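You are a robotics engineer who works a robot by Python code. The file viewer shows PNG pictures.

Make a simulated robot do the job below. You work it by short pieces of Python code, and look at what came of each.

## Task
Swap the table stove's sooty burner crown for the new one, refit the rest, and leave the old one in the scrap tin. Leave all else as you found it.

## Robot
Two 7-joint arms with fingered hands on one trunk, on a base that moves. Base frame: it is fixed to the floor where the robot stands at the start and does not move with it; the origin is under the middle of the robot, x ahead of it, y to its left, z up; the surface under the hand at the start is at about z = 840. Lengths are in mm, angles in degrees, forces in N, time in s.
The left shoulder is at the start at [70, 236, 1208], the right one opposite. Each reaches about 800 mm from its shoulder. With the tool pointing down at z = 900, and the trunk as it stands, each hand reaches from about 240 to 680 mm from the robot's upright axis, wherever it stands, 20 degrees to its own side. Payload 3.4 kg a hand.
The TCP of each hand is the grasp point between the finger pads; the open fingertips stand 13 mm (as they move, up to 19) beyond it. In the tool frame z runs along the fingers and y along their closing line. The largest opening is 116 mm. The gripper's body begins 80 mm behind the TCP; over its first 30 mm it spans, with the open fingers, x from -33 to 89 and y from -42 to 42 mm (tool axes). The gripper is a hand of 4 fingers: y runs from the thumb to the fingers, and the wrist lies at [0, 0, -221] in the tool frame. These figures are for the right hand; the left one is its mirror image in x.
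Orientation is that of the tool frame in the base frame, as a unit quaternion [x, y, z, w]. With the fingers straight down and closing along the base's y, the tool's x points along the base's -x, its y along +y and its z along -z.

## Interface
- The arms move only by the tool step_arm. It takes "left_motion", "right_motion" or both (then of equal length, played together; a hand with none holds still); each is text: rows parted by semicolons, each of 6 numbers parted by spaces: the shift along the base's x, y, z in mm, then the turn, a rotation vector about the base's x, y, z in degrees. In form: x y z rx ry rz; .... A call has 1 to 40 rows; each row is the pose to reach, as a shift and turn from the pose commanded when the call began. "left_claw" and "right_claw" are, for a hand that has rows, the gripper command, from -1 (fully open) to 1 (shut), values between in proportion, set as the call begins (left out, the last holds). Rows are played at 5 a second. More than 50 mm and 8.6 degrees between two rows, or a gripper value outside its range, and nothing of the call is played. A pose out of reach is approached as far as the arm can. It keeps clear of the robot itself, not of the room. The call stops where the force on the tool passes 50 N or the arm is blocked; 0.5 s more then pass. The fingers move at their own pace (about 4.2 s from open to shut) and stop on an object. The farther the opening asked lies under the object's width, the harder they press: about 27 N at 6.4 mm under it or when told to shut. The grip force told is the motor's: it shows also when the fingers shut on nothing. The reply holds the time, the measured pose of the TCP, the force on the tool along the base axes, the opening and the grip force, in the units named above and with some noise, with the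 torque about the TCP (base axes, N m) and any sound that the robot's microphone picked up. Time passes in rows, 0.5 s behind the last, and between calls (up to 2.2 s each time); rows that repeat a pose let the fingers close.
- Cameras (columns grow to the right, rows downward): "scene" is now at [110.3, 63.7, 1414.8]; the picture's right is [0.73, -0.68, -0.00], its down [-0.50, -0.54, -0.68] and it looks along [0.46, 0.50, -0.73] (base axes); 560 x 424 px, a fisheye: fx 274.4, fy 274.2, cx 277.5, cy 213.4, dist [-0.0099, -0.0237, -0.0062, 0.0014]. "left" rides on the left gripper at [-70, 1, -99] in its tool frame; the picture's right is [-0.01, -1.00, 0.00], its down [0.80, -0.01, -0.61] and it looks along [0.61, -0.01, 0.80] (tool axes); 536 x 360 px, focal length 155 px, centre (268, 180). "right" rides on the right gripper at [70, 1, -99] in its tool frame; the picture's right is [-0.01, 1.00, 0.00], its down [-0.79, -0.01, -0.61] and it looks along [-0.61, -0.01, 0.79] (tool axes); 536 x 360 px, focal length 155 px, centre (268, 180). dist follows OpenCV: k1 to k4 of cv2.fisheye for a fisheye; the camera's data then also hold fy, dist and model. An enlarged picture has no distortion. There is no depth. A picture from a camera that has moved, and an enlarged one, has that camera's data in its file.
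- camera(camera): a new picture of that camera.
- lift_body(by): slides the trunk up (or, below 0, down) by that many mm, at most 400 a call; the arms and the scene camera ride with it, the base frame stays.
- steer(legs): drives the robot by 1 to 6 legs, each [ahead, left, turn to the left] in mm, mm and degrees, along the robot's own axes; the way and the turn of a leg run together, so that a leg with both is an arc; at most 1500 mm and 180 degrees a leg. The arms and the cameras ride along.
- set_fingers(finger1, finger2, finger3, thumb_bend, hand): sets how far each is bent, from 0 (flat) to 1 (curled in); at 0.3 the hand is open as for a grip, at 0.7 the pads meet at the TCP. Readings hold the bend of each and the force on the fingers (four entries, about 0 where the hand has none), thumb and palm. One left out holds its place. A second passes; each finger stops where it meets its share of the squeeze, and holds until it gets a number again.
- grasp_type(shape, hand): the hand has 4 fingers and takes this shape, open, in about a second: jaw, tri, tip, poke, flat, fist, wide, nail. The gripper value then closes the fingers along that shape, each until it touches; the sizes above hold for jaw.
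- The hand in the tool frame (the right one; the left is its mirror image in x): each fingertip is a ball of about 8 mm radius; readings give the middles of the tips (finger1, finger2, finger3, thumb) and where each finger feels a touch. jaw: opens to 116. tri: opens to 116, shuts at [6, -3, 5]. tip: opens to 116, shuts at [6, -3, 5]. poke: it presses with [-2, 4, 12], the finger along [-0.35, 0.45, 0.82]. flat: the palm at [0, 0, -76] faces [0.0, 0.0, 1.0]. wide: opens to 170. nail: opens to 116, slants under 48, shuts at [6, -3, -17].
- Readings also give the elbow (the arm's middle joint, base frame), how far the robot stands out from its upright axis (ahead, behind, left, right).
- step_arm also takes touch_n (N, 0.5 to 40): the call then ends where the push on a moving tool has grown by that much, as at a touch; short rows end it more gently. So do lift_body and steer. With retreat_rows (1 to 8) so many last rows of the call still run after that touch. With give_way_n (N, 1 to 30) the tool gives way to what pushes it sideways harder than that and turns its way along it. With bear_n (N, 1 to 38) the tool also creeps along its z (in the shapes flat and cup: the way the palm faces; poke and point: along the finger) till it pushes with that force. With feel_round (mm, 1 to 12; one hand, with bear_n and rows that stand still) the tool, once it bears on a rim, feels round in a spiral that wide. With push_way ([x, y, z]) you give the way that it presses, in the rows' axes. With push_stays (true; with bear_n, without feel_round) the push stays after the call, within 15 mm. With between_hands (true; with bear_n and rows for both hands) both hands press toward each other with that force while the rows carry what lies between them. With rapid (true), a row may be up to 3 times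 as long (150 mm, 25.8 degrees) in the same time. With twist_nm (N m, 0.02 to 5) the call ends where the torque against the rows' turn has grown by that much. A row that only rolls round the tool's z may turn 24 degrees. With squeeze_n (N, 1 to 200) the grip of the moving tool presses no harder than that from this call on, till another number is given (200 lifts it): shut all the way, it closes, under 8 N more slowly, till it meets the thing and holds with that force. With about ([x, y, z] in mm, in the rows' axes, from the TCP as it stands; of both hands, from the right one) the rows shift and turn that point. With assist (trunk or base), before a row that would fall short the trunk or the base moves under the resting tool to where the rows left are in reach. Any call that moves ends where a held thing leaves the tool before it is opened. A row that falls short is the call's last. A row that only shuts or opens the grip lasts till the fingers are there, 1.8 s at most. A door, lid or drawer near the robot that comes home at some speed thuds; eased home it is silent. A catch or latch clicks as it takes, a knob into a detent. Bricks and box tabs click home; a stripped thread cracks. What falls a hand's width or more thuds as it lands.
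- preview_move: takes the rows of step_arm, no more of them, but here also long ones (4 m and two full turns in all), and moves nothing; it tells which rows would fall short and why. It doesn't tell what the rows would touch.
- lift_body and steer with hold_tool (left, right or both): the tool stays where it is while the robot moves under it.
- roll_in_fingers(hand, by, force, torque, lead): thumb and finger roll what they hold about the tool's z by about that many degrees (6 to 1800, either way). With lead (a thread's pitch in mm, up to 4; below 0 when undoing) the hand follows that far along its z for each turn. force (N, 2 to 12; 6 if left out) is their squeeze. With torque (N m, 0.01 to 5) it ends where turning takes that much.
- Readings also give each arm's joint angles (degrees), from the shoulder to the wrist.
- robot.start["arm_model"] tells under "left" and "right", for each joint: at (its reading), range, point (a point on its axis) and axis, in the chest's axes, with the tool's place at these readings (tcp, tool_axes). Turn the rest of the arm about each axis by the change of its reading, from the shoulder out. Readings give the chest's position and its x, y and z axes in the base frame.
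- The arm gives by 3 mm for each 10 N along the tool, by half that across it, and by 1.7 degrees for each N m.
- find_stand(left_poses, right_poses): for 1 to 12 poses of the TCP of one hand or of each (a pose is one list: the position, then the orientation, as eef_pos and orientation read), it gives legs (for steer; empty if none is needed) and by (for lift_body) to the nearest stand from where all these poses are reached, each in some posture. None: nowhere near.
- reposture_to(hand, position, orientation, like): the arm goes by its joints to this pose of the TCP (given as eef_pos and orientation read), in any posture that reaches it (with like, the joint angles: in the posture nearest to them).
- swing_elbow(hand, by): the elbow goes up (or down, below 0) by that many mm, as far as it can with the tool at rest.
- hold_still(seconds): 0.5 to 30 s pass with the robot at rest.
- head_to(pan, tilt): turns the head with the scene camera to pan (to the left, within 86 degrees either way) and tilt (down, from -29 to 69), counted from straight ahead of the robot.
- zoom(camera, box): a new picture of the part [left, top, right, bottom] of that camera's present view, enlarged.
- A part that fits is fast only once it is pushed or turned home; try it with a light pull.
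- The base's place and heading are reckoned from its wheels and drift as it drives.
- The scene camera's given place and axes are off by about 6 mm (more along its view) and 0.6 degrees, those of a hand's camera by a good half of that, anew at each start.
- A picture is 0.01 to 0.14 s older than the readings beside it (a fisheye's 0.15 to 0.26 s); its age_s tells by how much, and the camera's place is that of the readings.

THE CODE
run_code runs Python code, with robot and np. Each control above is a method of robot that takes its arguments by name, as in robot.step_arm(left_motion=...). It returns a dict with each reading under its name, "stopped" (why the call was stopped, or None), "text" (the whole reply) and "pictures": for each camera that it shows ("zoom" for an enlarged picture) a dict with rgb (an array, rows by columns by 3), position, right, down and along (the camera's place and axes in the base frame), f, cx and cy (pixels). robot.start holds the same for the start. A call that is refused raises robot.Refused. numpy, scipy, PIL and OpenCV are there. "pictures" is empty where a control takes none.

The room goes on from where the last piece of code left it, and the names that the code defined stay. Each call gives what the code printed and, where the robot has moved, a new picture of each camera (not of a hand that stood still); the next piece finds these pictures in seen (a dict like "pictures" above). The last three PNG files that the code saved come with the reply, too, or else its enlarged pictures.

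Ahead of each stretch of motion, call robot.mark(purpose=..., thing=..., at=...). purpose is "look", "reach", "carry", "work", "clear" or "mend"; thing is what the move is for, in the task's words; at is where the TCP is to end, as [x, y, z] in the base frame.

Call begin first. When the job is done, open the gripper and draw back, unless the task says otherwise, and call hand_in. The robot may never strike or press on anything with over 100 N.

Request:
begin()

```text
The code runs in /workdir/runs/start0.
time_s: 0.0
left_eef_pos: [362.8, 467.1, 1094.5]
left_orientation: [0.0, 1.0, 0.0, -0.001]
left_wrist_force: [0.2, 1.1, -0.1]
left_torque: [0.03, -0.01, -0.03]
left_grip_width: 115.8
left_finger_force: 0.1
left_shape: jaw
left_bend: [0.3, 0.3, 0.3, 0.3]
left_finger forces: [0.1, 0.0, 0.0, 0.0, 0.1, 0.0]
left_fingertips: [[-20.4, 65.8, 5.0], [18.8, 65.9, 4.4], [18.6, -66.6, 4.8], [-18.4, -65.6, 5.1]]
left_joint angles: [22.7, 113.8, -18.3, 108.2, -67.4, 88.8, -80.5]
left_elbow: [59.1, 489.7, 1310.0]
right_eef_pos: [471.3, 55.9, 1163.8]
right_orientation: [0.0, 1.0, 0.0, 0.0]
right_wrist_force: [0.5, -0.5, -0.1]
right_torque: [-0.01, -0.02, 0.01]
right_grip_width: 116.0
right_finger_force: 0.1
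right_shape: jaw
right_bend: [0.3, 0.3, 0.3, 0.3]
right_finger forces: [0.0, 0.0, 0.1, 0.1, 0.0, 0.0]
right_fingertips: [[18.9, 65.5, 4.3], [-18.4, 66.2, 5.6], [-19.7, -65.8, 4.9], [19.0, -65.9, 4.4]]
right_joint angles: [98.2, -4.4, -65.0, 62.0, 85.8, -115.3, -22.7]
right_elbow: [336.2, -185.9, 1262.5]
trunk travel left (down, up): [-715.0, 225.0]
robot x, y, heading: [-0.1, -0.6, -0.0]
stands out: [518.0, 263.0, 558.0, 293.0]
chest position: [1.9, 2.2, 1207.4]
chest axes: [[1.0, 0.0, -0.0023], [0.0, 1.0, -0.0019], [0.0023, 0.0019, 1.0]]
head pan, tilt: [47.0, 47.1]
at 0 s; pictures: scene, right, left
```

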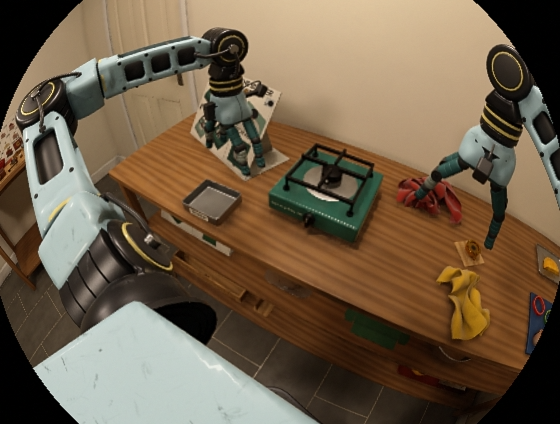

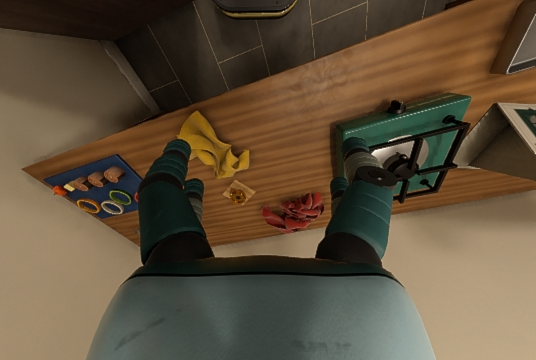

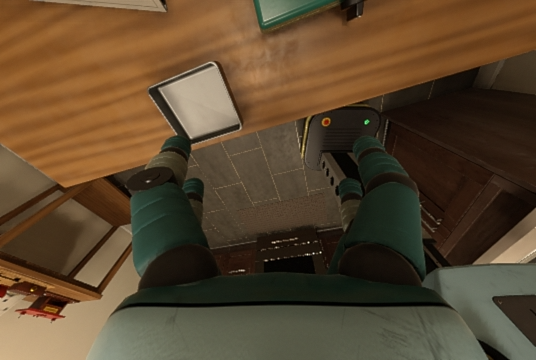

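```python
from PIL import Image
import json
print(robot.start.keys())
for k,p in robot.start['pictures'].items():
    print(k,{a:(b if a!='rgb' else b.shape) for a,b in p.items()})
print(robot.start['arm_model'])
z1=robot.zoom(camera='scene',box=[255,130,395,250])
z2=robot.zoom(camera='scene',box=[435,220,505,280])
z3=robot.zoom(camera='scene',box=[175,70,305,190])
for z in (z1,z2,z3):
    print({a:(b if a!='rgb' else b.shape) for a,b in z['pictures']['zoom'].items()})
```

```text
dict_keys(['stopped', 'text', 'time_s', 'left_eef_pos', 'left_orientation', 'left_wrist_force', 'left_torque', 'left_grip_width', 'left_finger_force', 'left_shape', 'left_bend', 'left_finger forces', 'left_fingertips', 'left_joint angles', 'left_elbow', 'right_eef_pos', 'right_orientation', 'right_wrist_force', 'right_torque', 'right_grip_width', 'right_finger_force', 'right_shape', 'right_bend', 'right_finger forces', 'right_fingertips', 'right_joint angles', 'right_elbow', 'trunk travel left (down, up)', 'robot x, y, heading', 'stands out', 'chest position', 'chest axes', 'head pan, tilt', 'pictures', 'arm_model'])
scene {'position': array([ 110.3,   63.7, 1414.8]), 'right': array([ 7.310e-01, -6.824e-01, -4.000e-04]), 'down': array([-0.5017, -0.5371, -0.6781]), 'along': array([ 0.4625,  0.4959, -0.735 ]), 'f': 274.4, 'cx': 277.5, 'cy': 213.4, 'fy': 274.2, 'dist': array([-0.0099, -0.0237, -0.0062,  0.0014]), 'model': 'fisheye', 'age_s': 0.191, 'rgb': (424, 560, 3)}
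right {'position': array([ 401.6,   57.3, 1263.1]), 'right': array([ 0.0078,  1.    , -0.0017]), 'down': array([ 0.7958, -0.0052,  0.6057]), 'along': array([ 0.6056, -0.0061, -0.7957]), 'f': 154.6, 'cx': 268.0, 'cy': 180.0, 'age_s': 0.038, 'rgb': (360, 536, 3)}
left {'position': array([ 432.1,  468.1, 1193.9]), 'right': array([ 0.0078, -1.    ,  0.0021]), 'down': array([-0.7946, -0.0049,  0.6072]), 'along': array([-0.6071, -0.0065, -0.7945]), 'f': 154.6, 'cx': 268.0, 'cy': 180.0, 'age_s': 0.043, 'rgb': (360, 536, 3)}
{'left': {'at': [22.7, 113.76, -18.35, 108.18, -67.44, 88.76, -80.49], 'range': [[-66.0, 170.0], [-23.0, 147.0], [-147.0, 147.0], [2.0, 144.0], [-164.0, 164.0], [-115.0, 115.0], [-172.0, 172.0]], 'point': [[67.2, 166.9, 0.6], [67.2, 233.8, 0.7], [54.4, 308.8, 31.3], [52.7, 487.5, 105.7], [153.1, 497.5, 115.0], [356.6, 463.5, 111.1], [356.8, 463.6, 56.1]], 'axis': [[0.0, -1.0, -0.0019], [0.9217, -0.0007, 0.388], [0.1563, -0.9145, -0.3731], [0.0469, 0.3842, -0.9221], [-0.9861, 0.1651, 0.0186], [0.1651, 0.9863, 0.0034], [-0.0035, -0.0028, 1.0]], 'slides': [False, False, False, False, False, False, False], 'tcp': [357.4, 464.1, -110.3], 'tool_axes': [[-1.0, -0.0001, -0.0035], [-0.0001, 1.0, 0.0028], [0.0035, 0.0028, -1.0]]}, 'right': {'at': [98.25, -4.41, -64.96, 62.03, 85.79, -115.28, -22.7], 'range': [[-66.0, 170.0], [-23.0, 147.0], [-147.0, 147.0], [2.0, 144.0], [-164.0, 164.0], [-115.0, 115.0], [-172.0, 172.0]], 'point': [[67.2, -171.5, -0.1], [67.2, -238.4, -0.2], [148.1, -232.1, 11.7], [333.2, -191.6, 51.4], [393.7, -120.9, 91.3], [465.4, 51.0, 180.2], [465.6, 51.2, 125.2]], 'axis': [[0.0, -1.0, -0.0019], [0.1458, 0.0019, -0.9893], [0.9864, 0.0765, 0.1455], [-0.0999, -0.4238, 0.9002], [0.3474, 0.833, 0.4307], [0.9225, -0.3859, 0.0023], [0.0036, 0.0028, -1.0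]], 'slides': [False, False, False, False, False, False, False], 'tcp': [466.2, 51.6, -41.2], 'tool_axes': [[-1.0, 0.0, -0.0036], [0.0, 1.0, 0.0028], [0.0036, 0.0028, -1.0]]}}
{'position': array([ 110.3,   63.7, 1414.8]), 'right': array([ 7.310e-01, -6.824e-01, -4.000e-04]), 'down': array([-0.5017, -0.5371, -0.6781]), 'along': array([ 0.4625,  0.4959, -0.735 ]), 'f': 1000.1, 'cx': 84.7, 'cy': 376.9, 'age_s': 0.191, 'rgb': (560, 560, 3)}
{'position': array([ 110.3,   63.7, 1414.8]), 'right': array([ 7.310e-01, -6.824e-01, -4.000e-04]), 'down': array([-0.5017, -0.5371, -0.6781]), 'along': array([ 0.4625,  0.4959, -0.735 ]), 'f': 1071.3, 'cx': -698.4, 'cy': 80.9, 'age_s': 0.191, 'rgb': (560, 560, 3)}
{'position': array([ 110.3,   63.7, 1414.8]), 'right': array([ 7.310e-01, -6.824e-01, -4.000e-04]), 'down': array([-0.5017, -0.5371, -0.6781]), 'along': array([ 0.4625,  0.4959, -0.735 ]), 'f': 1014.5, 'cx': 446.5, 'cy': 636.1, 'age_s': 0.191, 'rgb': (560, 560, 3)}
at 0 s; pictures: 002_zoom.png, 003_zoom.png, 004_zoom.png
```

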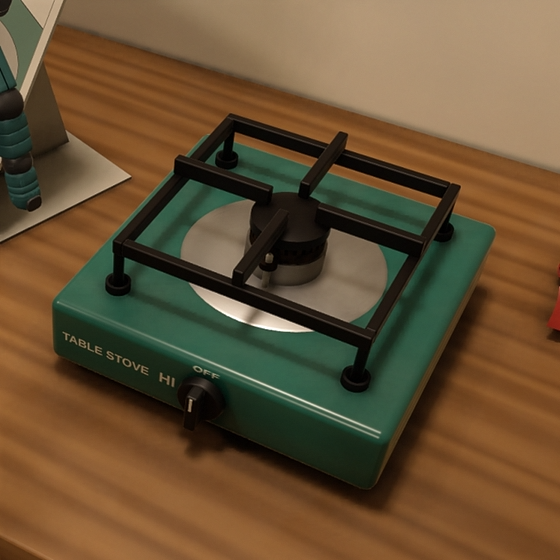

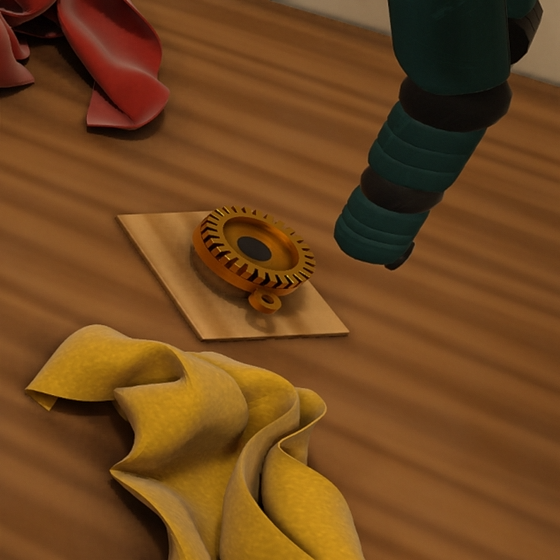

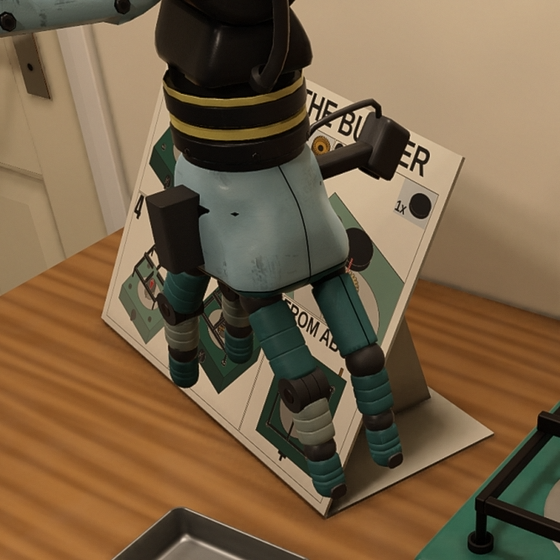

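```python
import cv2
def Z(cam,box):
    return robot.zoom(camera=cam,box=box)['pictures']['zoom']
def ray(p,u,v):
    if p.get('model')=='fisheye':
        K=np.array([[p['f'],0,p['cx']],[0,p['fy'],p['cy']],[0,0,1.]])
        x,y=cv2.fisheye.undistortPoints(np.array([[[u,v]]],float),K,np.array(p['dist'],float))[0,0]
    else:
        x=(u-p['cx'])/p['f']; y=(v-p['cy'])/p['f']
    d=np.array(p['right'])*x+np.array(p['down'])*y+np.array(p['along'])
    return np.array(p['position'],float),d/np.linalg.norm(d)
def onz(p,u,v,z):
    o,d=ray(p,u,v); return o+d*(z-o[2])/d[2]
def proj(p,X):
    q=np.array(X,float)-p['position']
    c=np.array([q@p['right'],q@p['down'],q@p['along']])
    if p.get('model')=='fisheye':
        K=np.array([[p['f'],0,p['cx']],[0,p['fy'],p['cy']],[0,0,1.]])
        return cv2.fisheye.distortPoints(np.array([[[c[0]/c[2],c[1]/c[2]]]]),K,np.array(p['dist'],float))[0,0]
    return np.array([p['cx']+p['f']*c[0]/c[2],p['cy']+p['f']*c[1]/c[2]])
def tri(*obs):
    A=np.zeros((3,3));b=np.zeros(3);R=[]
    for p,u,v in obs:
        o,d=ray(p,u,v);M=np.eye(3)-np.outer(d,d);A+=M;b+=M@o;R.append((o,M))
    X=np.linalg.solve(A,b)
    return X,[round(float(np.linalg.norm(M@(X-o))),1) for o,M in R]
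np.set_printoptions(precision=1,suppress=True)
S_stove=z1['pictures']['zoom'];S_new=z2['pictures']['zoom']
S_burn=Z('scene',[310,160,352,202])
R_stove=Z('right',[325,80,485,220])
R_new=Z('right',[213,168,263,218])
```

```text
at 0 s; pictures: 005_zoom.png, 006_zoom.png, 007_zoom.png
```

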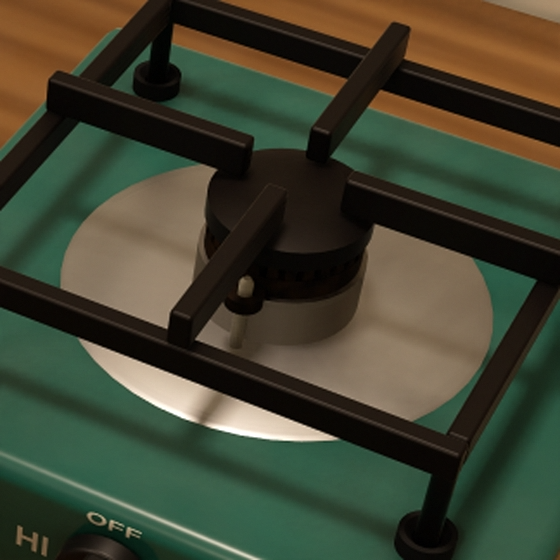

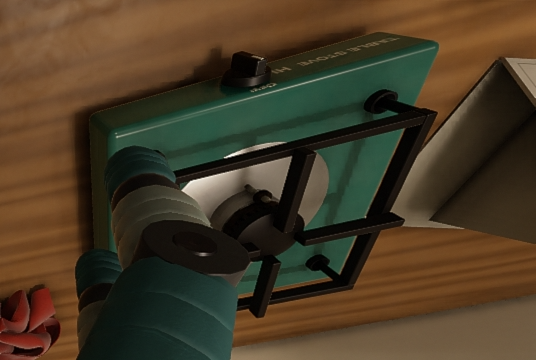

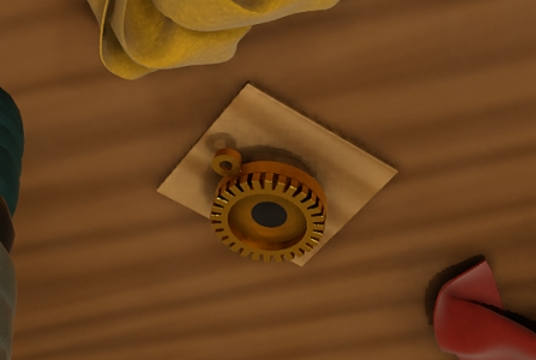

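```python
print('card corners')
for a,b in [((117,215),(397,172)),((202,340),(249,83)),((349,333),(157,191))]:
    print(tri((S_new,*a),(R_new,*b)))
print('crown dark', tri((S_new,253.5,248.5),(R_new,268,214)))
print('crown top ctr', tri((S_new,257.5,247.5),(R_new,268,217)))
print('lug', tri((S_new,266.5,299.5),(R_new,226,164)))
print('stove')
print('foot FL', tri((S_stove,118,283),(R_stove,381,102)))
print('foot BL', tri((S_stove,227,157),(R_stove,318,264)))
print('top FL', tri((S_stove,119,239),(R_stove,433,114)))
print('top BL', tri((S_stove,231,116),(R_stove,351,288)))
print('pin tip', tri((S_burn,246,279),(R_stove,270,199)))
print('pin base', tri((S_burn,236,346),(R_stove,247,188)))
print('knob', tri((S_stove,190,402),(R_stove,259,57)))
S0=robot.start['pictures']['scene'];L0=robot.start['pictures']['left'];R0=robot.start['pictures']['right']
S_tin=Z('scene',[175,168,250,232]);L_tin=Z('left',[135,50,255,150]);L_st=Z('left',[240,0,390,60])
```

```text
card corners
(array([774.6,   5.3, 844.4]), [4.7, 4.7])
(array([733.5, -67. , 825.9]), [5.1, 5.1])
(array([ 821.2, -132.2,  810.3]), [5.2, 5.2])
crown dark (array([796.6, -61. , 853.5]), [5.0, 5.0])
crown top ctr (array([799.1, -61.9, 853.3]), [5.6, 5.6])
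lug (array([768.3, -79.4, 847.4]), [5.1, 5.1])
stove
foot FL (array([504.5, 450. , 917. ]), [1.7, 1.7])
foot BL (array([675. , 494.9, 923.2]), [2.3, 2.3])
top FL (array([501.4, 447.3, 960.7]), [2.8, 2.8])
top BL (array([674.4, 495.6, 962.9]), [2.0, 2.0])
pin tip (array([578.7, 372.9, 949.5]), [1.6, 1.6])
pin base (array([584.2, 376.3, 915.4]), [0.0, 0.0])
knob (array([472.9, 345.6, 895.7]), [1.4, 1.4])
at 0 s; pictures: 008_zoom.png, 009_zoom.png, 010_zoom.png
```

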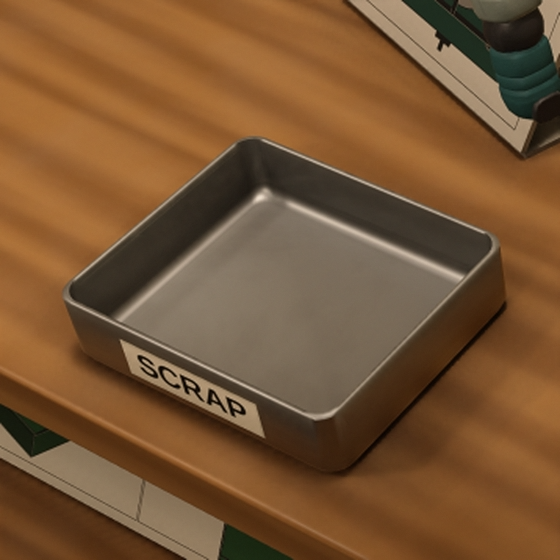

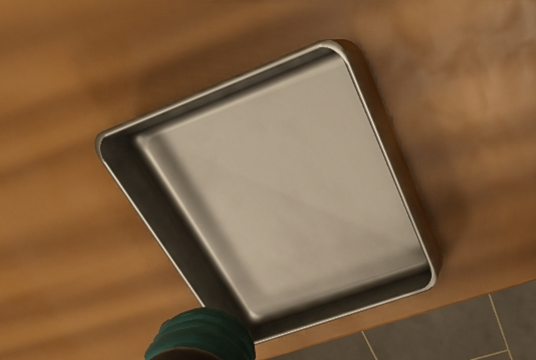

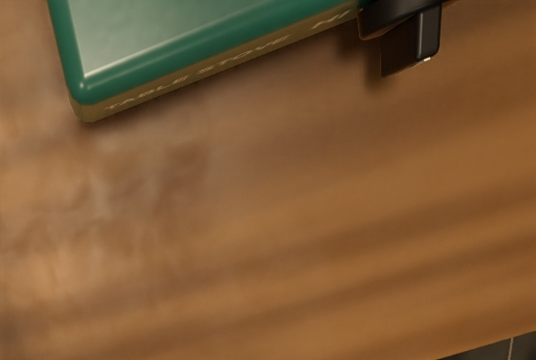

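```python
print('edge L',onz(L0,65,187,840),onz(L0,300,119,840),onz(L0,535,50,840))
print('edge R',onz(R0,22,168,840),onz(R0,260,80,840),onz(R0,476,0,840))
print('edge S',onz(S0,108,173,840),onz(S0,300,281,840),onz(S0,500,363,840))
print('tin', tri((S_tin,250,138),(L_tin,98,138)),tri((S_tin,498,240),(L_tin,337,42)),tri((S_tin,322,417),(L_tin,435,285)))
for z in (100,200,300):
    print('base',z,onz(L0,303,135,z),onz(L0,303,158,z),onz(R0,255,19,z),onz(R0,225,14,z),onz(R0,290,13,z))
print('new crown', onz(S_new,257.5,247.5,865),onz(R_new,268,217,865))
a=Z('left',[280,90,420,200]);b=Z('right',[180,0,360,110]);c=Z('scene',[120,180,400,420])
```

```text
edge L [ 131.7 1068.7  840. ] [332.1 395.7 840. ] [452.4  -2.2 840. ]
edge R [ 669.3 -747.   840. ] [433.8  37.9 840. ] [314.2 436.  840. ]
edge S [ 128.3 1072.3  840. ] [362.3 255.9 840. ] [ 532.9 -324.3  840. ]
tin (array([391. , 687.8, 868.8]), [2.0, 2.0]) (array([430. , 558.1, 871.7]), [2.3, 2.3]) (array([318.6, 523.6, 873.8]), [2.2, 2.2])
base 100 [ 10.6 207.3 100. ] [-179.5  179.6  100. ] [219.1 -11.8 100. ] [ 199.6 -166.9  100. ] [198.8 171.  100. ]
base 200 [ 49.1 231.1 200. ] [-123.6  206.   200. ] [234.8  -5.9 200. ] [ 217.  -147.6  200. ] [216.2 161.3 200. ]
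base 300 [ 87.7 255.  300. ] [-67.7 232.4 300. ] [250.5   0.1 300. ] [ 234.3 -128.3  300. ] [233.6 151.5 300. ]
new crown [788.2 -64.8 865. ] [784.9 -53.  865. ]
at 0 s; pictures: 011_zoom.png, 012_zoom.png, 013_zoom.png
```

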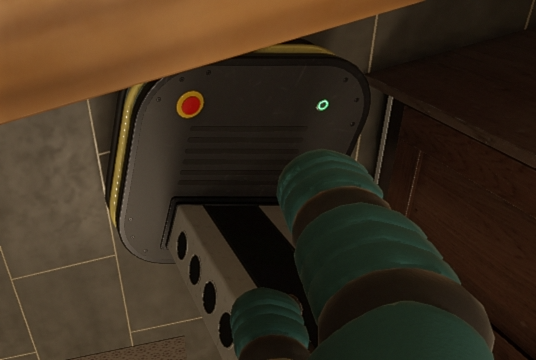

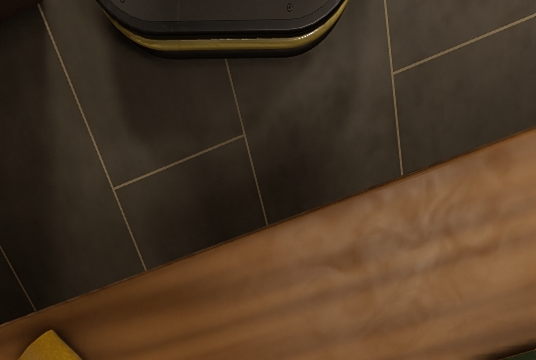

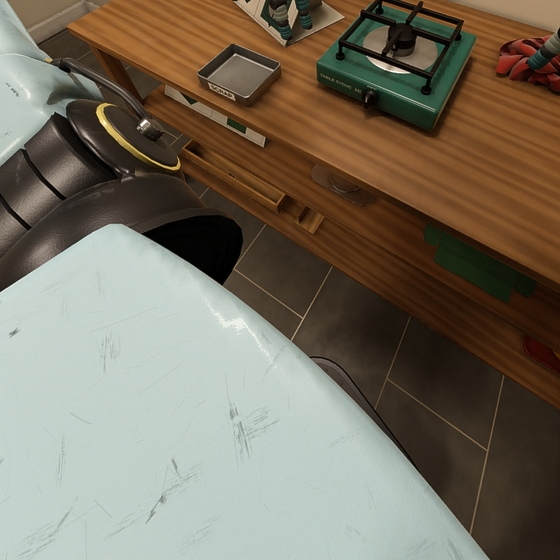

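```python
from scipy.spatial.transform import Rotation as Rot
from scipy.optimize import least_squares
TH=np.radians(16.7);U=np.array([np.cos(TH),np.sin(TH),0]);V=np.array([-np.sin(TH),np.cos(TH),0]);EZ=np.array([0,0,1.])
def uv(X): return np.array([X@U,X@V,X[2]])
def xyz(u,v,z): return u*U+v*V+z*EZ
S_card=z3['pictures']['zoom']
print('card bottom',uv(onz(S_card,327,518,840)),uv(onz(S_card,102,320,840)),uv(onz(S_card,494,433,840)))
for z in (1040,1070,1100): print(' top',uv(onz(S_card,463,158,z)))
print('stove corner',uv(onz(S_stove,372,490,848)),uv(onz(S_stove,55,358,848)),uv(onz(S_stove,496,228,905)))
print('crown',uv(np.array([787,-60,860.])),'tin',uv(np.array([355,606,840.])))
print('yellow',[uv(onz(S0,*p,845)) for p in [(436,279),(478,275),(490,325),(450,338)]])
print('red',[uv(onz(S0,*p,845)) for p in [(397,203),(400,182),(460,224),(430,212)]])
def qdown(yaw): return (Rot.from_euler('z',yaw,degrees=True)*Rot.from_quat([0,1,0,0]))
def pose(p,yaw): return list(map(float,p))+list(map(float,qdown(yaw).as_quat()))
B=xyz(688,200,945)
r=robot.find_stand(left_poses=[pose(B,16.7),pose([355,606,870],16.7)],right_poses=[pose(B,16.7),pose(B+[0,0,100],61.7),pose([787,-60,858],28)])
print(r['text'] if isinstance(r,dict) else r)
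```

```text
card bottom [649.7 456.  840. ] [796.  853.5 840. ] [830.1 389.7 840. ]
 top [ 929.5  482.7 1040. ]
 top [ 865.   446.4 1070. ]
 top [ 800.5  410.1 1100. ]
stove corner [583.7  65.7 848. ] [581.1 323.4 848. ] [837.2  63.1 905. ]
crown [ 736.6 -283.6  860. ] tin [514.2 478.4 840. ]
yellow [array([ 584.9, -182.3,  845. ]), array([ 659.7, -323.2,  845. ]), array([ 514.2, -390.8,  845. ]), array([ 436.3, -262.3,  845. ])]
red [array([805.8,  -7.9, 845. ]), array([918. ,   3.9, 845. ]), array([ 835.3, -239.8,  845. ]), array([ 828.6, -123.3,  845. ])]
legs: [[150.0, 150.0, 0.0], [0.0, 0.0, 30.0]]
by: 100.0
at 0 s; pictures: scene
```

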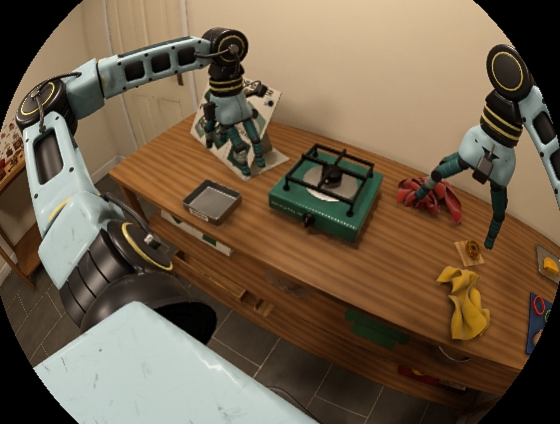

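```python
AM=robot.start['arm_model']
def fk(hand,q):
    m=AM[hand];R=np.eye(3);t=np.zeros(3);pts=[]
    for i in range(7):
        a=np.array(m['axis'][i]);a=a/np.linalg.norm(a);p=np.array(m['point'][i])
        pts.append(R@p+t)
        Ri=Rot.from_rotvec(a*np.radians(q[i]-m['at'][i])).as_matrix()
        t=R@(p-Ri@p)+t;R=R@Ri
    return R@np.array(m['tcp'])+t,R@np.array(m['tool_axes']).T,pts
def ik(hand,p,Rm,q0=None):
    m=AM[hand];lo,hi=np.array(m['range']).T
    q0=np.clip(np.array(m['at'] if q0 is None else q0,float),lo+1,hi-1)
    def f(q):
        P,R,_=fk(hand,q)
        return np.r_[P-p,300*Rot.from_matrix(R@Rm.T).as_rotvec(),0.01*(q-q0)]
    s=least_squares(f,q0,bounds=(lo,hi))
    return s.x,np.linalg.norm(s.fun[:6])
def chk(u0,v0,th,dz=0):
    Rb=Rot.from_euler('z',16.7+th,degrees=True);c=xyz(u0,v0,1207.4+dz)
    print('stand',u0,v0,th,dz)
    for hand,p,yaw in [('left',B,16.7),('left',B,106.7),('left',B,196.7),('left',B,-73),('left',[355,606,870],16.7),('right',B,16.7),('right',B+[0,0,100],61.7),('right',B+[0,0,100],-28.3),('right',[787,-60,858],28),('right',xyz(620,-65,890),-28)]:
        q,e=ik(hand,Rb.inv().apply(np.array(p)-c),(Rb.inv()*qdown(yaw)).as_matrix())
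        print('  ',hand,np.round(p),yaw,q,round(e,1))
chk(170,140,0);chk(170,140,5);chk(170,150,8)
```

```text
stand 170 140 0 0
   left [602. 389. 945.] 16.7 [-66.  147.   56.8 101.4 -73.6  60.  -30.5] 76.1
   left [602. 389. 945.] 106.7 [-66.  147.   56.8 101.4 -73.6  60.   59.5] 76.1
   left [602. 389. 945.] 196.7 [-66.  147.   56.8 101.4 -73.6  60.  149.5] 76.1
   left [602. 389. 945.] -73 [ -66.   147.    56.8  101.4  -73.6   60.  -120.2] 76.0
   left [355 606 870] 16.7 [  12.1   83.7  -33.1  125.  -107.3   76.7  -50.5] 0.0
   right [602. 389. 945.] 16.7 [ 78.8  -6.  -79.5  53.   74.1 -92.6 -32.4] 0.0
   right [ 602.  389. 1045.] 61.7 [  89.2   -6.9  -75.1   52.1   80.1 -101.4  -77.1] 0.0
   right [ 602.  389. 1045.] -28.3 [  87.5   -7.5  -72.    52.    76.5 -102.9   12.5] 0.0
   right [787 -60 858] 28 [ 68.2  45.3 -74.1  49.8  78.2 -80.4 -97.9] 0.0
   right [613. 116. 890.] -28 [ 63.5  50.3 -75.2 105.4  72.4 -88.8   7.8] 0.0
stand 170 140 5 0
   left [602. 389. 945.] 16.7 [-66.  147.   58.7 104.  -74.8  58.  -32.1] 107.0
   left [602. 389. 945.] 106.7 [-66.  147.   58.7 104.  -74.7  58.   57.9] 107.0
   left [602. 389. 945.] 196.7 [-66.  147.   58.7 104.  -74.8  58.  147.9] 107.0
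   left [602. 389. 945.] -73 [ -66.   147.    58.7  104.   -74.8   58.  -121.8] 107.0
   left [355 606 870] 16.7 [-45.3 129.3  10.9 121.  -83.3  42.3 -47. ] 0.0
   right [602. 389. 945.] 16.7 [ 77.4   3.6 -78.4  63.3  74.  -93.9 -27.1] 0.0
   right [ 602.  389. 1045.] 61.7 [  87.5    2.7  -74.2   62.6   80.4 -102.8  -71.5] 0.0
   right [ 602.  389. 1045.] -28.3 [  85.2    1.9  -70.4   62.5   76.5 -104.9   18. ] 0.0
   right [787 -60 858] 28 [ 65.3  56.2 -74.   58.6  80.8 -79.1 -94.9] 0.0
   right [613. 116. 890.] -28 [ 63.8  59.3 -76.8 110.8  74.4 -85.9  10.2] 0.0
stand 170 150 8 0
   left [602. 389. 945.] 16.7 [-66.  147.   60.2 106.3 -75.6  56.4 -32.2] 131.8
   left [602. 389. 945.] 106.7 [-66.  147.   60.2 106.3 -75.6  56.4  57.8] 131.8
   left [602. 389. 945.] 196.7 [-66.  147.   60.2 106.3 -75.6  56.4 147.8] 131.7
   left [602. 389. 945.] -73 [ -66.   147.    60.2  106.3  -75.6   56.4 -121.9] 131.7
   left [355 606 870] 16.7 [-49.1 137.8  14.8 119.1 -78.5  39.  -46.9] 0.0
   right [602. 389. 945.] 16.7 [ 76.2  11.2 -77.4  71.1  74.  -94.9 -24.3] 0.0
   right [ 602.  389. 1045.] 61.7 [  86.2   10.2  -73.2   70.3   80.9 -103.9  -68.5] 0.0
   right [ 602.  389. 1045.] -28.3 [  83.5    9.3  -69.    70.3   76.8 -106.5   21. ] 0.0
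   right [787 -60 858] 28 [ 64.   62.5 -74.5  61.1  83.3 -77.6 -95.6] 0.0
   right [613. 116. 890.] -28 [ 65.1  66.5 -79.2 114.   76.1 -83.   10.1] 0.0
at 0 s; pictures: none, as the robot has not moved
```

```python
goal=xyz(170,140,0);hd=19.0
al=Rot.from_euler('z',-hd/2,degrees=True).apply(goal)/np.sinc(np.radians(hd/2)/np.pi)
print(al)
endR=goal+Rot.from_euler('z',hd,degrees=True).apply([471.3,55.9,1163.8])
robot.mark(purpose='reach',thing='table stove',at=[round(float(x)) for x in endR])
r=robot.steer(legs=[[float(al[0]),float(al[1]),hd]])
print(r['text'])
r=robot.head_to(pan=8,tilt=47)
print(r['text'])
last=r
```

```text
[151.8 160.9   0. ]
time_s: 2.4
left_eef_pos: [312.3, 740.0, 1094.5]
left_orientation: [-0.165, 0.986, -0.001, 0.0]
left_wrist_force: [0.0, 1.1, -0.4]
left_torque: [-0.01, 0.01, 0.0]
left_grip_width: 115.8
left_finger_force: 0.0
left_shape: jaw
left_bend: [0.3, 0.3, 0.3, 0.3]
left_finger forces: [0.1, 0.1, 0.0, 0.1, 0.0, 0.0]
left_fingertips: [[-20.4, 65.8, 5.0], [18.8, 65.9, 4.4], [18.6, -66.6, 4.8], [-18.4, -65.6, 5.1]]
left_joint angles: [22.6, 113.7, -18.2, 108.2, -67.4, 88.9, -80.4]
left_elbow: [16.7, 661.7, 1313.8]
right_eef_pos: [549.4, 384.3, 1164.9]
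right_orientation: [-0.165, 0.986, -0.001, 0.0]
right_wrist_force: [-0.7, -0.3, 0.3]
right_torque: [0.0, 0.05, -0.02]
right_grip_width: 116.0
right_finger_force: 0.1
right_shape: jaw
right_bend: [0.3, 0.3, 0.3, 0.3]
right_finger forces: [0.1, 0.1, 0.0, 0.0, 0.0, 0.0]
right_fingertips: [[18.9, 65.5, 4.3], [-18.4, 66.2, 5.6], [-19.7, -65.8, 4.9], [19.0, -65.9, 4.4]]
right_joint angles: [98.2, -4.4, -64.9, 62.0, 85.8, -115.3, -22.7]
right_elbow: [505.7, 107.3, 1261.7]
trunk travel left (down, up): [-715.0, 225.0]
robot x, y, heading: [123.9, 181.2, 19.0]
stands out: [518.0, 263.0, 557.0, 293.0]
chest position: [123.7, 183.2, 1207.8]
chest axes: [[0.9456, 0.3252, -0.0019], [-0.3252, 0.9456, -0.0012], [0.0014, 0.0017, 1.0]]
head pan, tilt: [47.0, 47.1]
time_s: 3.9
left_eef_pos: [313.1, 740.2, 1095.1]
left_orientation: [-0.165, 0.986, -0.001, 0.0]
left_wrist_force: [0.1, 0.0, -0.5]
left_torque: [0.01, 0.0, 0.0]
left_grip_width: 115.8
left_finger_force: 0.0
left_shape: jaw
left_bend: [0.3, 0.3, 0.3, 0.3]
left_finger forces: [0.0, 0.0, 0.0, 0.1, 0.1, 0.0]
left_fingertips: [[-20.4, 65.8, 5.0], [18.8, 65.9, 4.4], [18.6, -66.6, 4.8], [-18.4, -65.6, 5.1]]
left_joint angles: [22.6, 113.7, -18.2, 108.1, -67.4, 88.9, -80.5]
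left_elbow: [16.7, 661.7, 1313.8]
right_eef_pos: [549.8, 387.3, 1163.6]
right_orientation: [-0.165, 0.986, -0.001, 0.0]
right_wrist_force: [0.1, -0.7, -0.7]
right_torque: [-0.01, -0.01, -0.02]
right_grip_width: 116.0
right_finger_force: 0.2
right_shape: jaw
right_bend: [0.3, 0.3, 0.3, 0.3]
right_finger forces: [0.1, 0.0, 0.1, 0.0, 0.0, 0.0]
right_fingertips: [[18.9, 65.5, 4.3], [-18.4, 66.2, 5.6], [-19.7, -65.8, 4.9], [19.0, -65.9, 4.4]]
right_joint angles: [98.3, -4.5, -65.0, 61.9, 85.8, -115.3, -22.7]
right_elbow: [505.7, 107.3, 1261.7]
trunk travel left (down, up): [-715.0, 225.0]
robot x, y, heading: [123.9, 181.2, 19.0]
stands out: [518.0, 263.0, 558.0, 292.0]
chest position: [124.7, 184.8, 1207.6]
chest axes: [[0.9456, 0.3252, -0.0024], [-0.3252, 0.9456, -0.0019], [0.0016, 0.0026, 1.0]]
head pan, tilt: [8.0, 47.1]
at 4 s; pictures: scene, right, left
```

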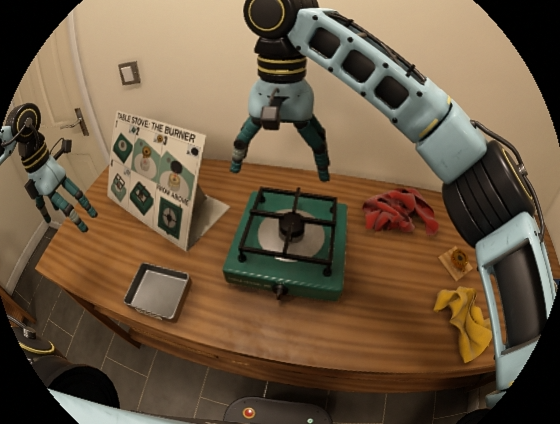

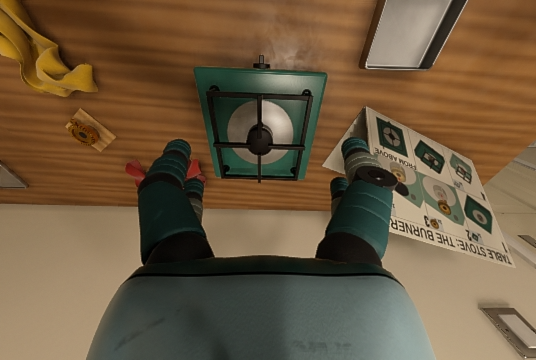

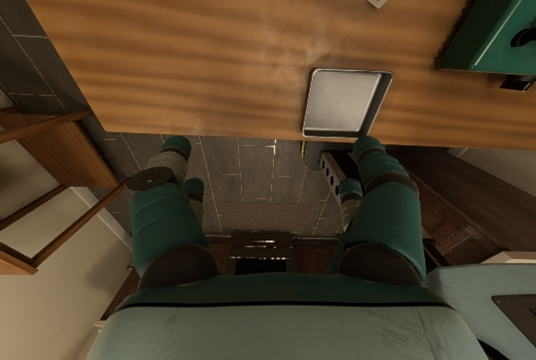

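```python
S1=seen['scene'];R1=seen['right'];L1=seen['left'];st1=last
c1=Z('scene',[95,105,225,255]);c2=Z('scene',[125,125,205,205]);c3=Z('scene',[105,165,190,250])
```

```text
at 4 s; pictures: 019_zoom.png, 020_zoom.png, 021_zoom.png
```

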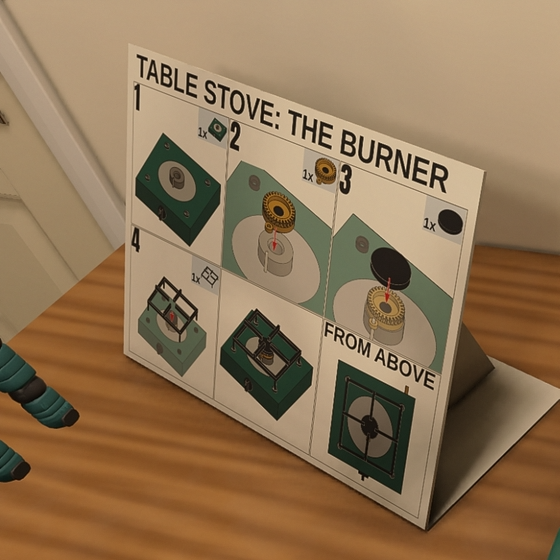

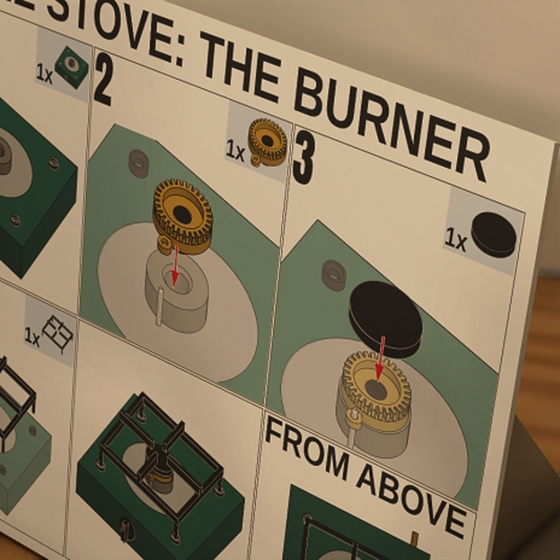

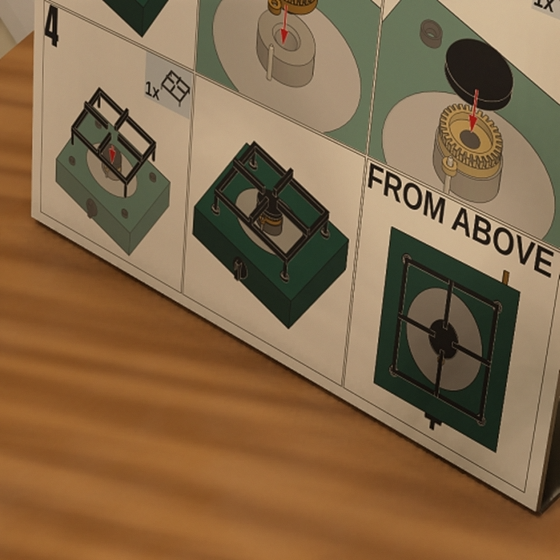

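```python
S1_st=Z('scene',[220,178,352,310]);R1_st=Z('right',[185,50,335,190]);S1_b=Z('scene',[270,203,314,247])
```

```text
at 4 s; pictures: 022_zoom.png, 023_zoom.png, 024_zoom.png
```

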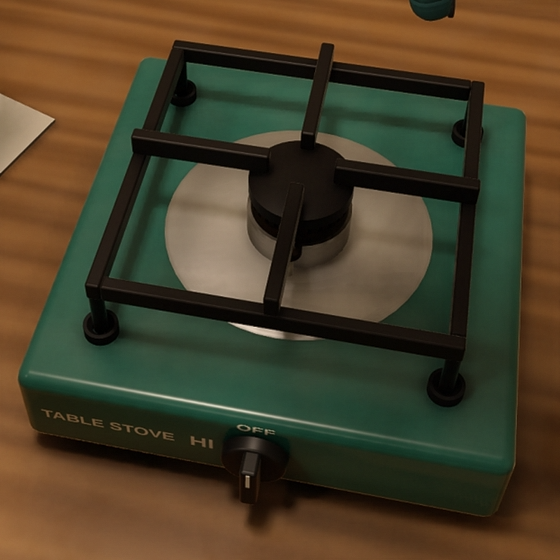

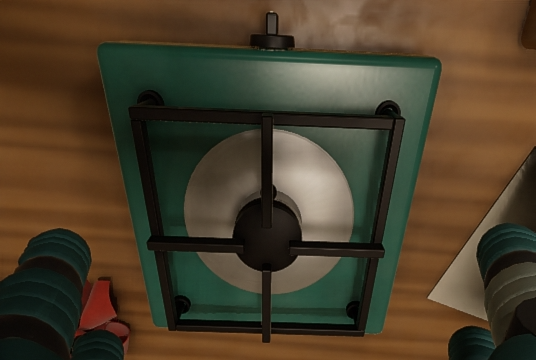

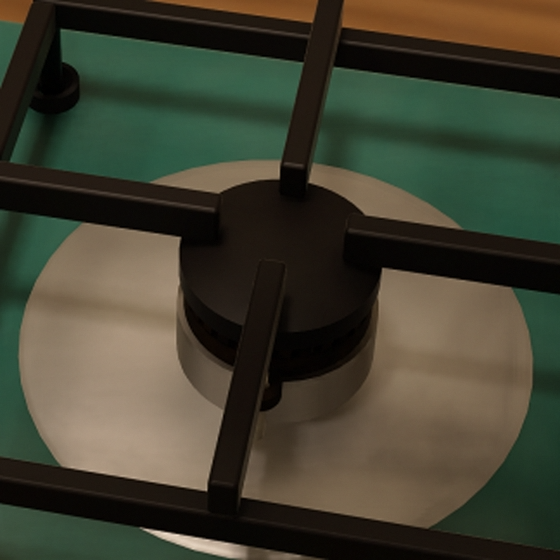

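```python
from PIL import ImageDraw
cnt=[0]
def show(p,g=0.55,s=2,pts=None,lines=None,name=None,crop=None):
    a=(255*(p['rgb']/255.)**g).astype(np.uint8)
    x0=y0=0
    if crop: x0,y0,x1,y1=crop;a=a[y0:y1,x0:x1]
    im=Image.fromarray(a).resize((int(a.shape[1]*s),int(a.shape[0]*s)),Image.BICUBIC)
    d=ImageDraw.Draw(im)
    for X in (pts or []):
        u,v=(proj(p,X)-[x0,y0])*s;d.ellipse([u-2,v-2,u+2,v+2],outline=(255,0,0))
    for L in (lines or []):
        q=[tuple((proj(p,X)-[x0,y0])*s) for X in L];d.line(q,fill=(0,255,255),width=1)
    cnt[0]+=1;im.save(name or f'v{cnt[0]:03d}.png')
for k in (S1,S1_st,S1_b,R1,R1_st): print(k['position'],np.round(k['along'],4).tolist(),np.round(k['right'],4).tolist(),k['f'],k['cx'],k['cy'])
R1_g=Z('right',[200,82,320,186]);R1_b=Z('right',[235,115,285,165])
print(R1_g['position'],R1_b['position'])
show(R1_g);show(R1_b);show(S1_st)
```

```text
[ 246.3  238.6 1414.9] [0.6054, 0.3074, -0.7341] [0.4543, -0.8909, 0.0016] 274.4 277.5 213.4
[ 246.3  238.6 1414.9] [0.6054, 0.3074, -0.7341] [0.4543, -0.8909, 0.0016] 1087.9 242.3 146.2
[ 246.3  238.6 1414.9] [0.6054, 0.3074, -0.7341] [0.4543, -0.8909, 0.0016] 2089.0 167.8 190.1
[ 482.6  363.7 1263.9] [0.5746, 0.1897, -0.7962] [-0.317, 0.9485, -0.0028] 154.6 268.0 180.0
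[ 482.6  363.7 1263.9] [0.5746, 0.1897, -0.7962] [-0.317, 0.9485, -0.0028] 397.7 288.6 334.3
[ 482.6  363.7 1263.9] [ 482.6  363.7 1263.9]
at 4 s; pictures: v001.png, v002.png, v003.png
```

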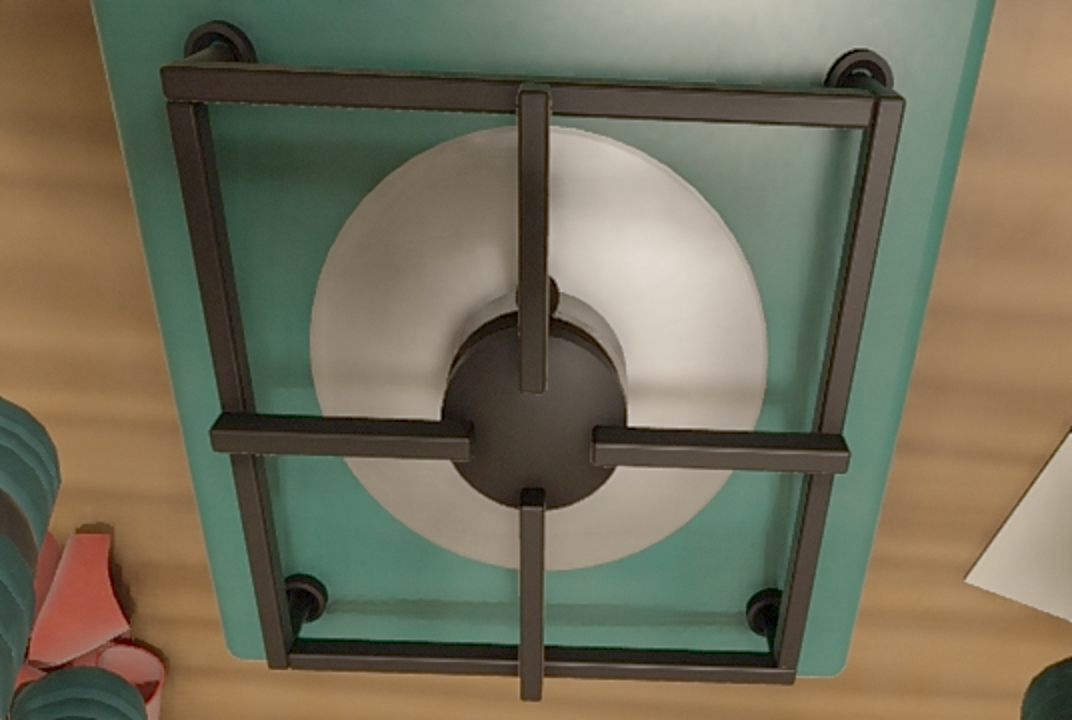

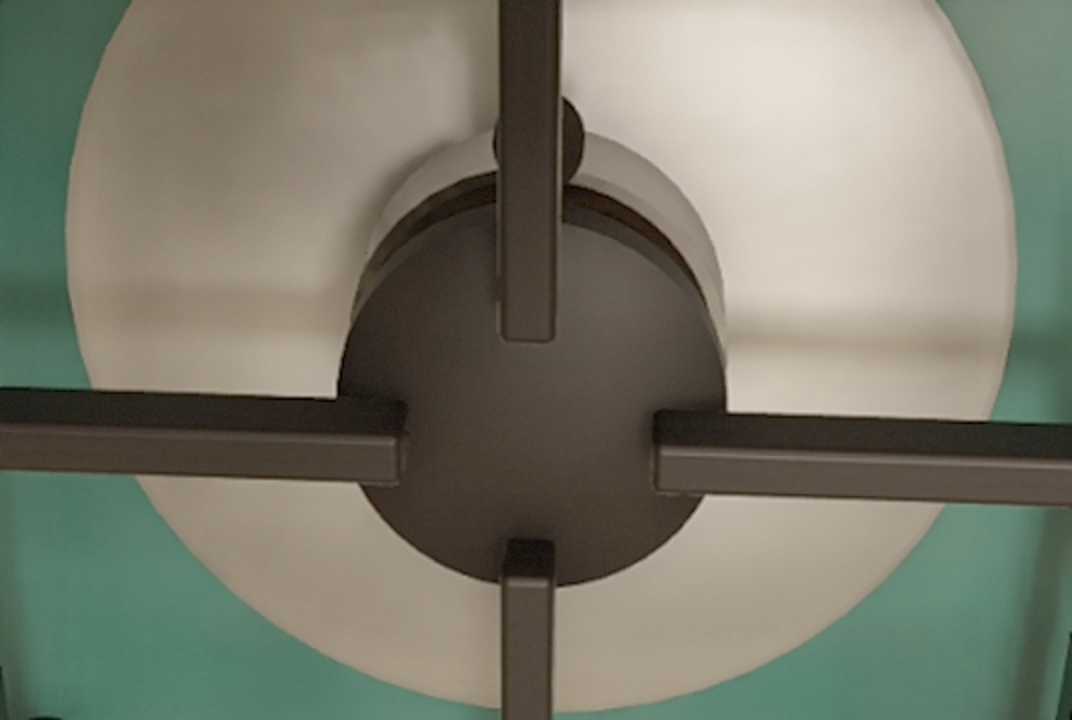

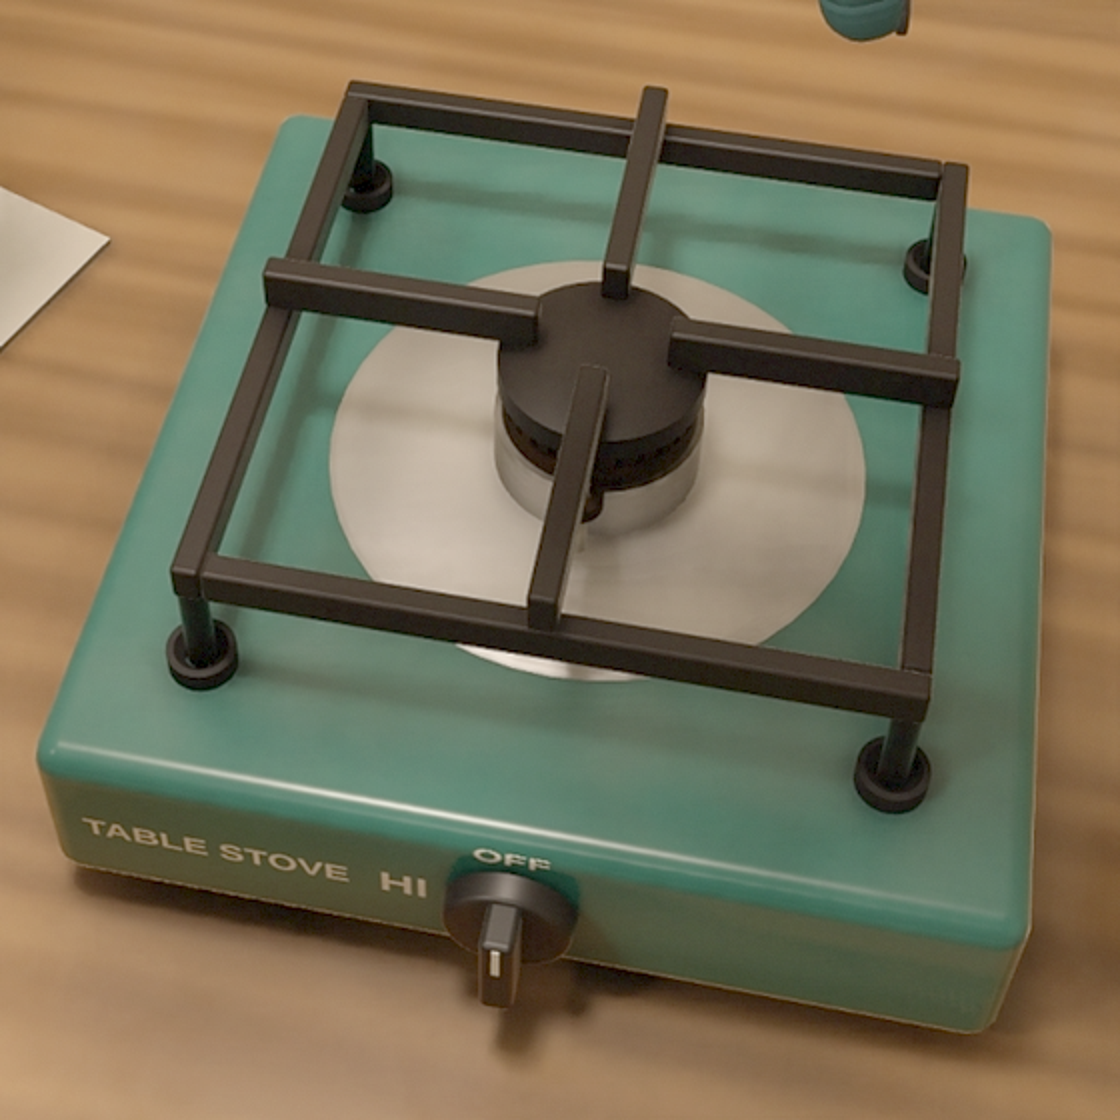

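```python
oR=dict(cFL=(905,100),cBL=(794,684),cBR=(270,669),cFR=(161,73),sFR=(220,47),sFL=(860,73),sBL=(768,611),sBR=(305,598),iF=(534,392),iB=(533,504),iR=(470,450),iL=(595,455),oF=(535,91),oB=(531,700),oR=(211,439),oL=(849,462))
oS=dict(cFL=(171,570),cFR=(931,697),cBR=(968,164),cBL=(350,81),sFL=(202,651),sFR=(892,771),sBL=(364,181),sBR=(935,261),iF=(595,367),iB=(617,265),iL=(537,303),iR=(672,326),oF=(543,598),oB=(656,87),oL=(266,266),oR=(958,369))
for k in oR:
    X,e=tri((R1_g,oR[k][0]/2,oR[k][1]/2),(S1_st,oS[k][0]/2,oS[k][1]/2));print(k,X,uv(X),e)
print('card corner',tri((R1_g,965/2,581/2),(S1_st,110/2,240/2)))
print('cap',tri((R1_b,532/2,403/2),(S1_b,280,256)))
```

```text
cFL [502.2 456.4 955.5] [612.2 292.9 955.5] [2.1, 2.1]
cBL [677.6 503.7 965.3] [793.8 287.8 965.3] [0.6, 0.6]
cBR [742.  325.2 952. ] [804.2  98.3 952. ] [1.0, 1.0]
cFR [558.  271.9 951.1] [612.6 100.1 951.1] [0.5, 0.5]
sFR [554.9 276.5 916.4] [610.9 105.3 916.4] [0.0, 0.0]
sFL [502.4 450.9 921.9] [610.8 287.5 921.9] [2.0, 2.0]
sBL [672.3 496.9 929.7] [786.7 282.8 929.7] [1.1, 1.1]
sBR [735.5 328.  913.4] [798.7 102.8 913.4] [1.7, 1.7]
iF [601.7 385.5 970.9] [687.1 196.3 970.9] [0.1, 0.1]
iB [633.5 394.4 976.6] [720.1 195.7 976.6] [0.4, 0.4]
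iR [624.6 372.8 971.3] [705.4 177.6 971.3] [0.3, 0.3]
iL [612.9 408.  974.5] [704.3 214.7 974.5] [0.5, 0.5]
oF [528.2 364.5 970.9] [610.7 197.3 970.9] [0.8, 0.8]
oB [706.6 415.2 975.6] [796.2 194.7 975.6] [0.6, 0.6]
oR [647.5 298.7 968.5] [706.  100.1 968.5] [0.2, 0.2]
oL [591.3 480.7 973.9] [704.6 290.5 973.9] [1.4, 1.4]
card corner (array([676.6, 609. , 845.7]), [1.0, 1.0])
cap (array([617. , 389.7, 955.6]), [0.4, 0.4])
at 4 s; pictures: none, as the robot has not moved
```

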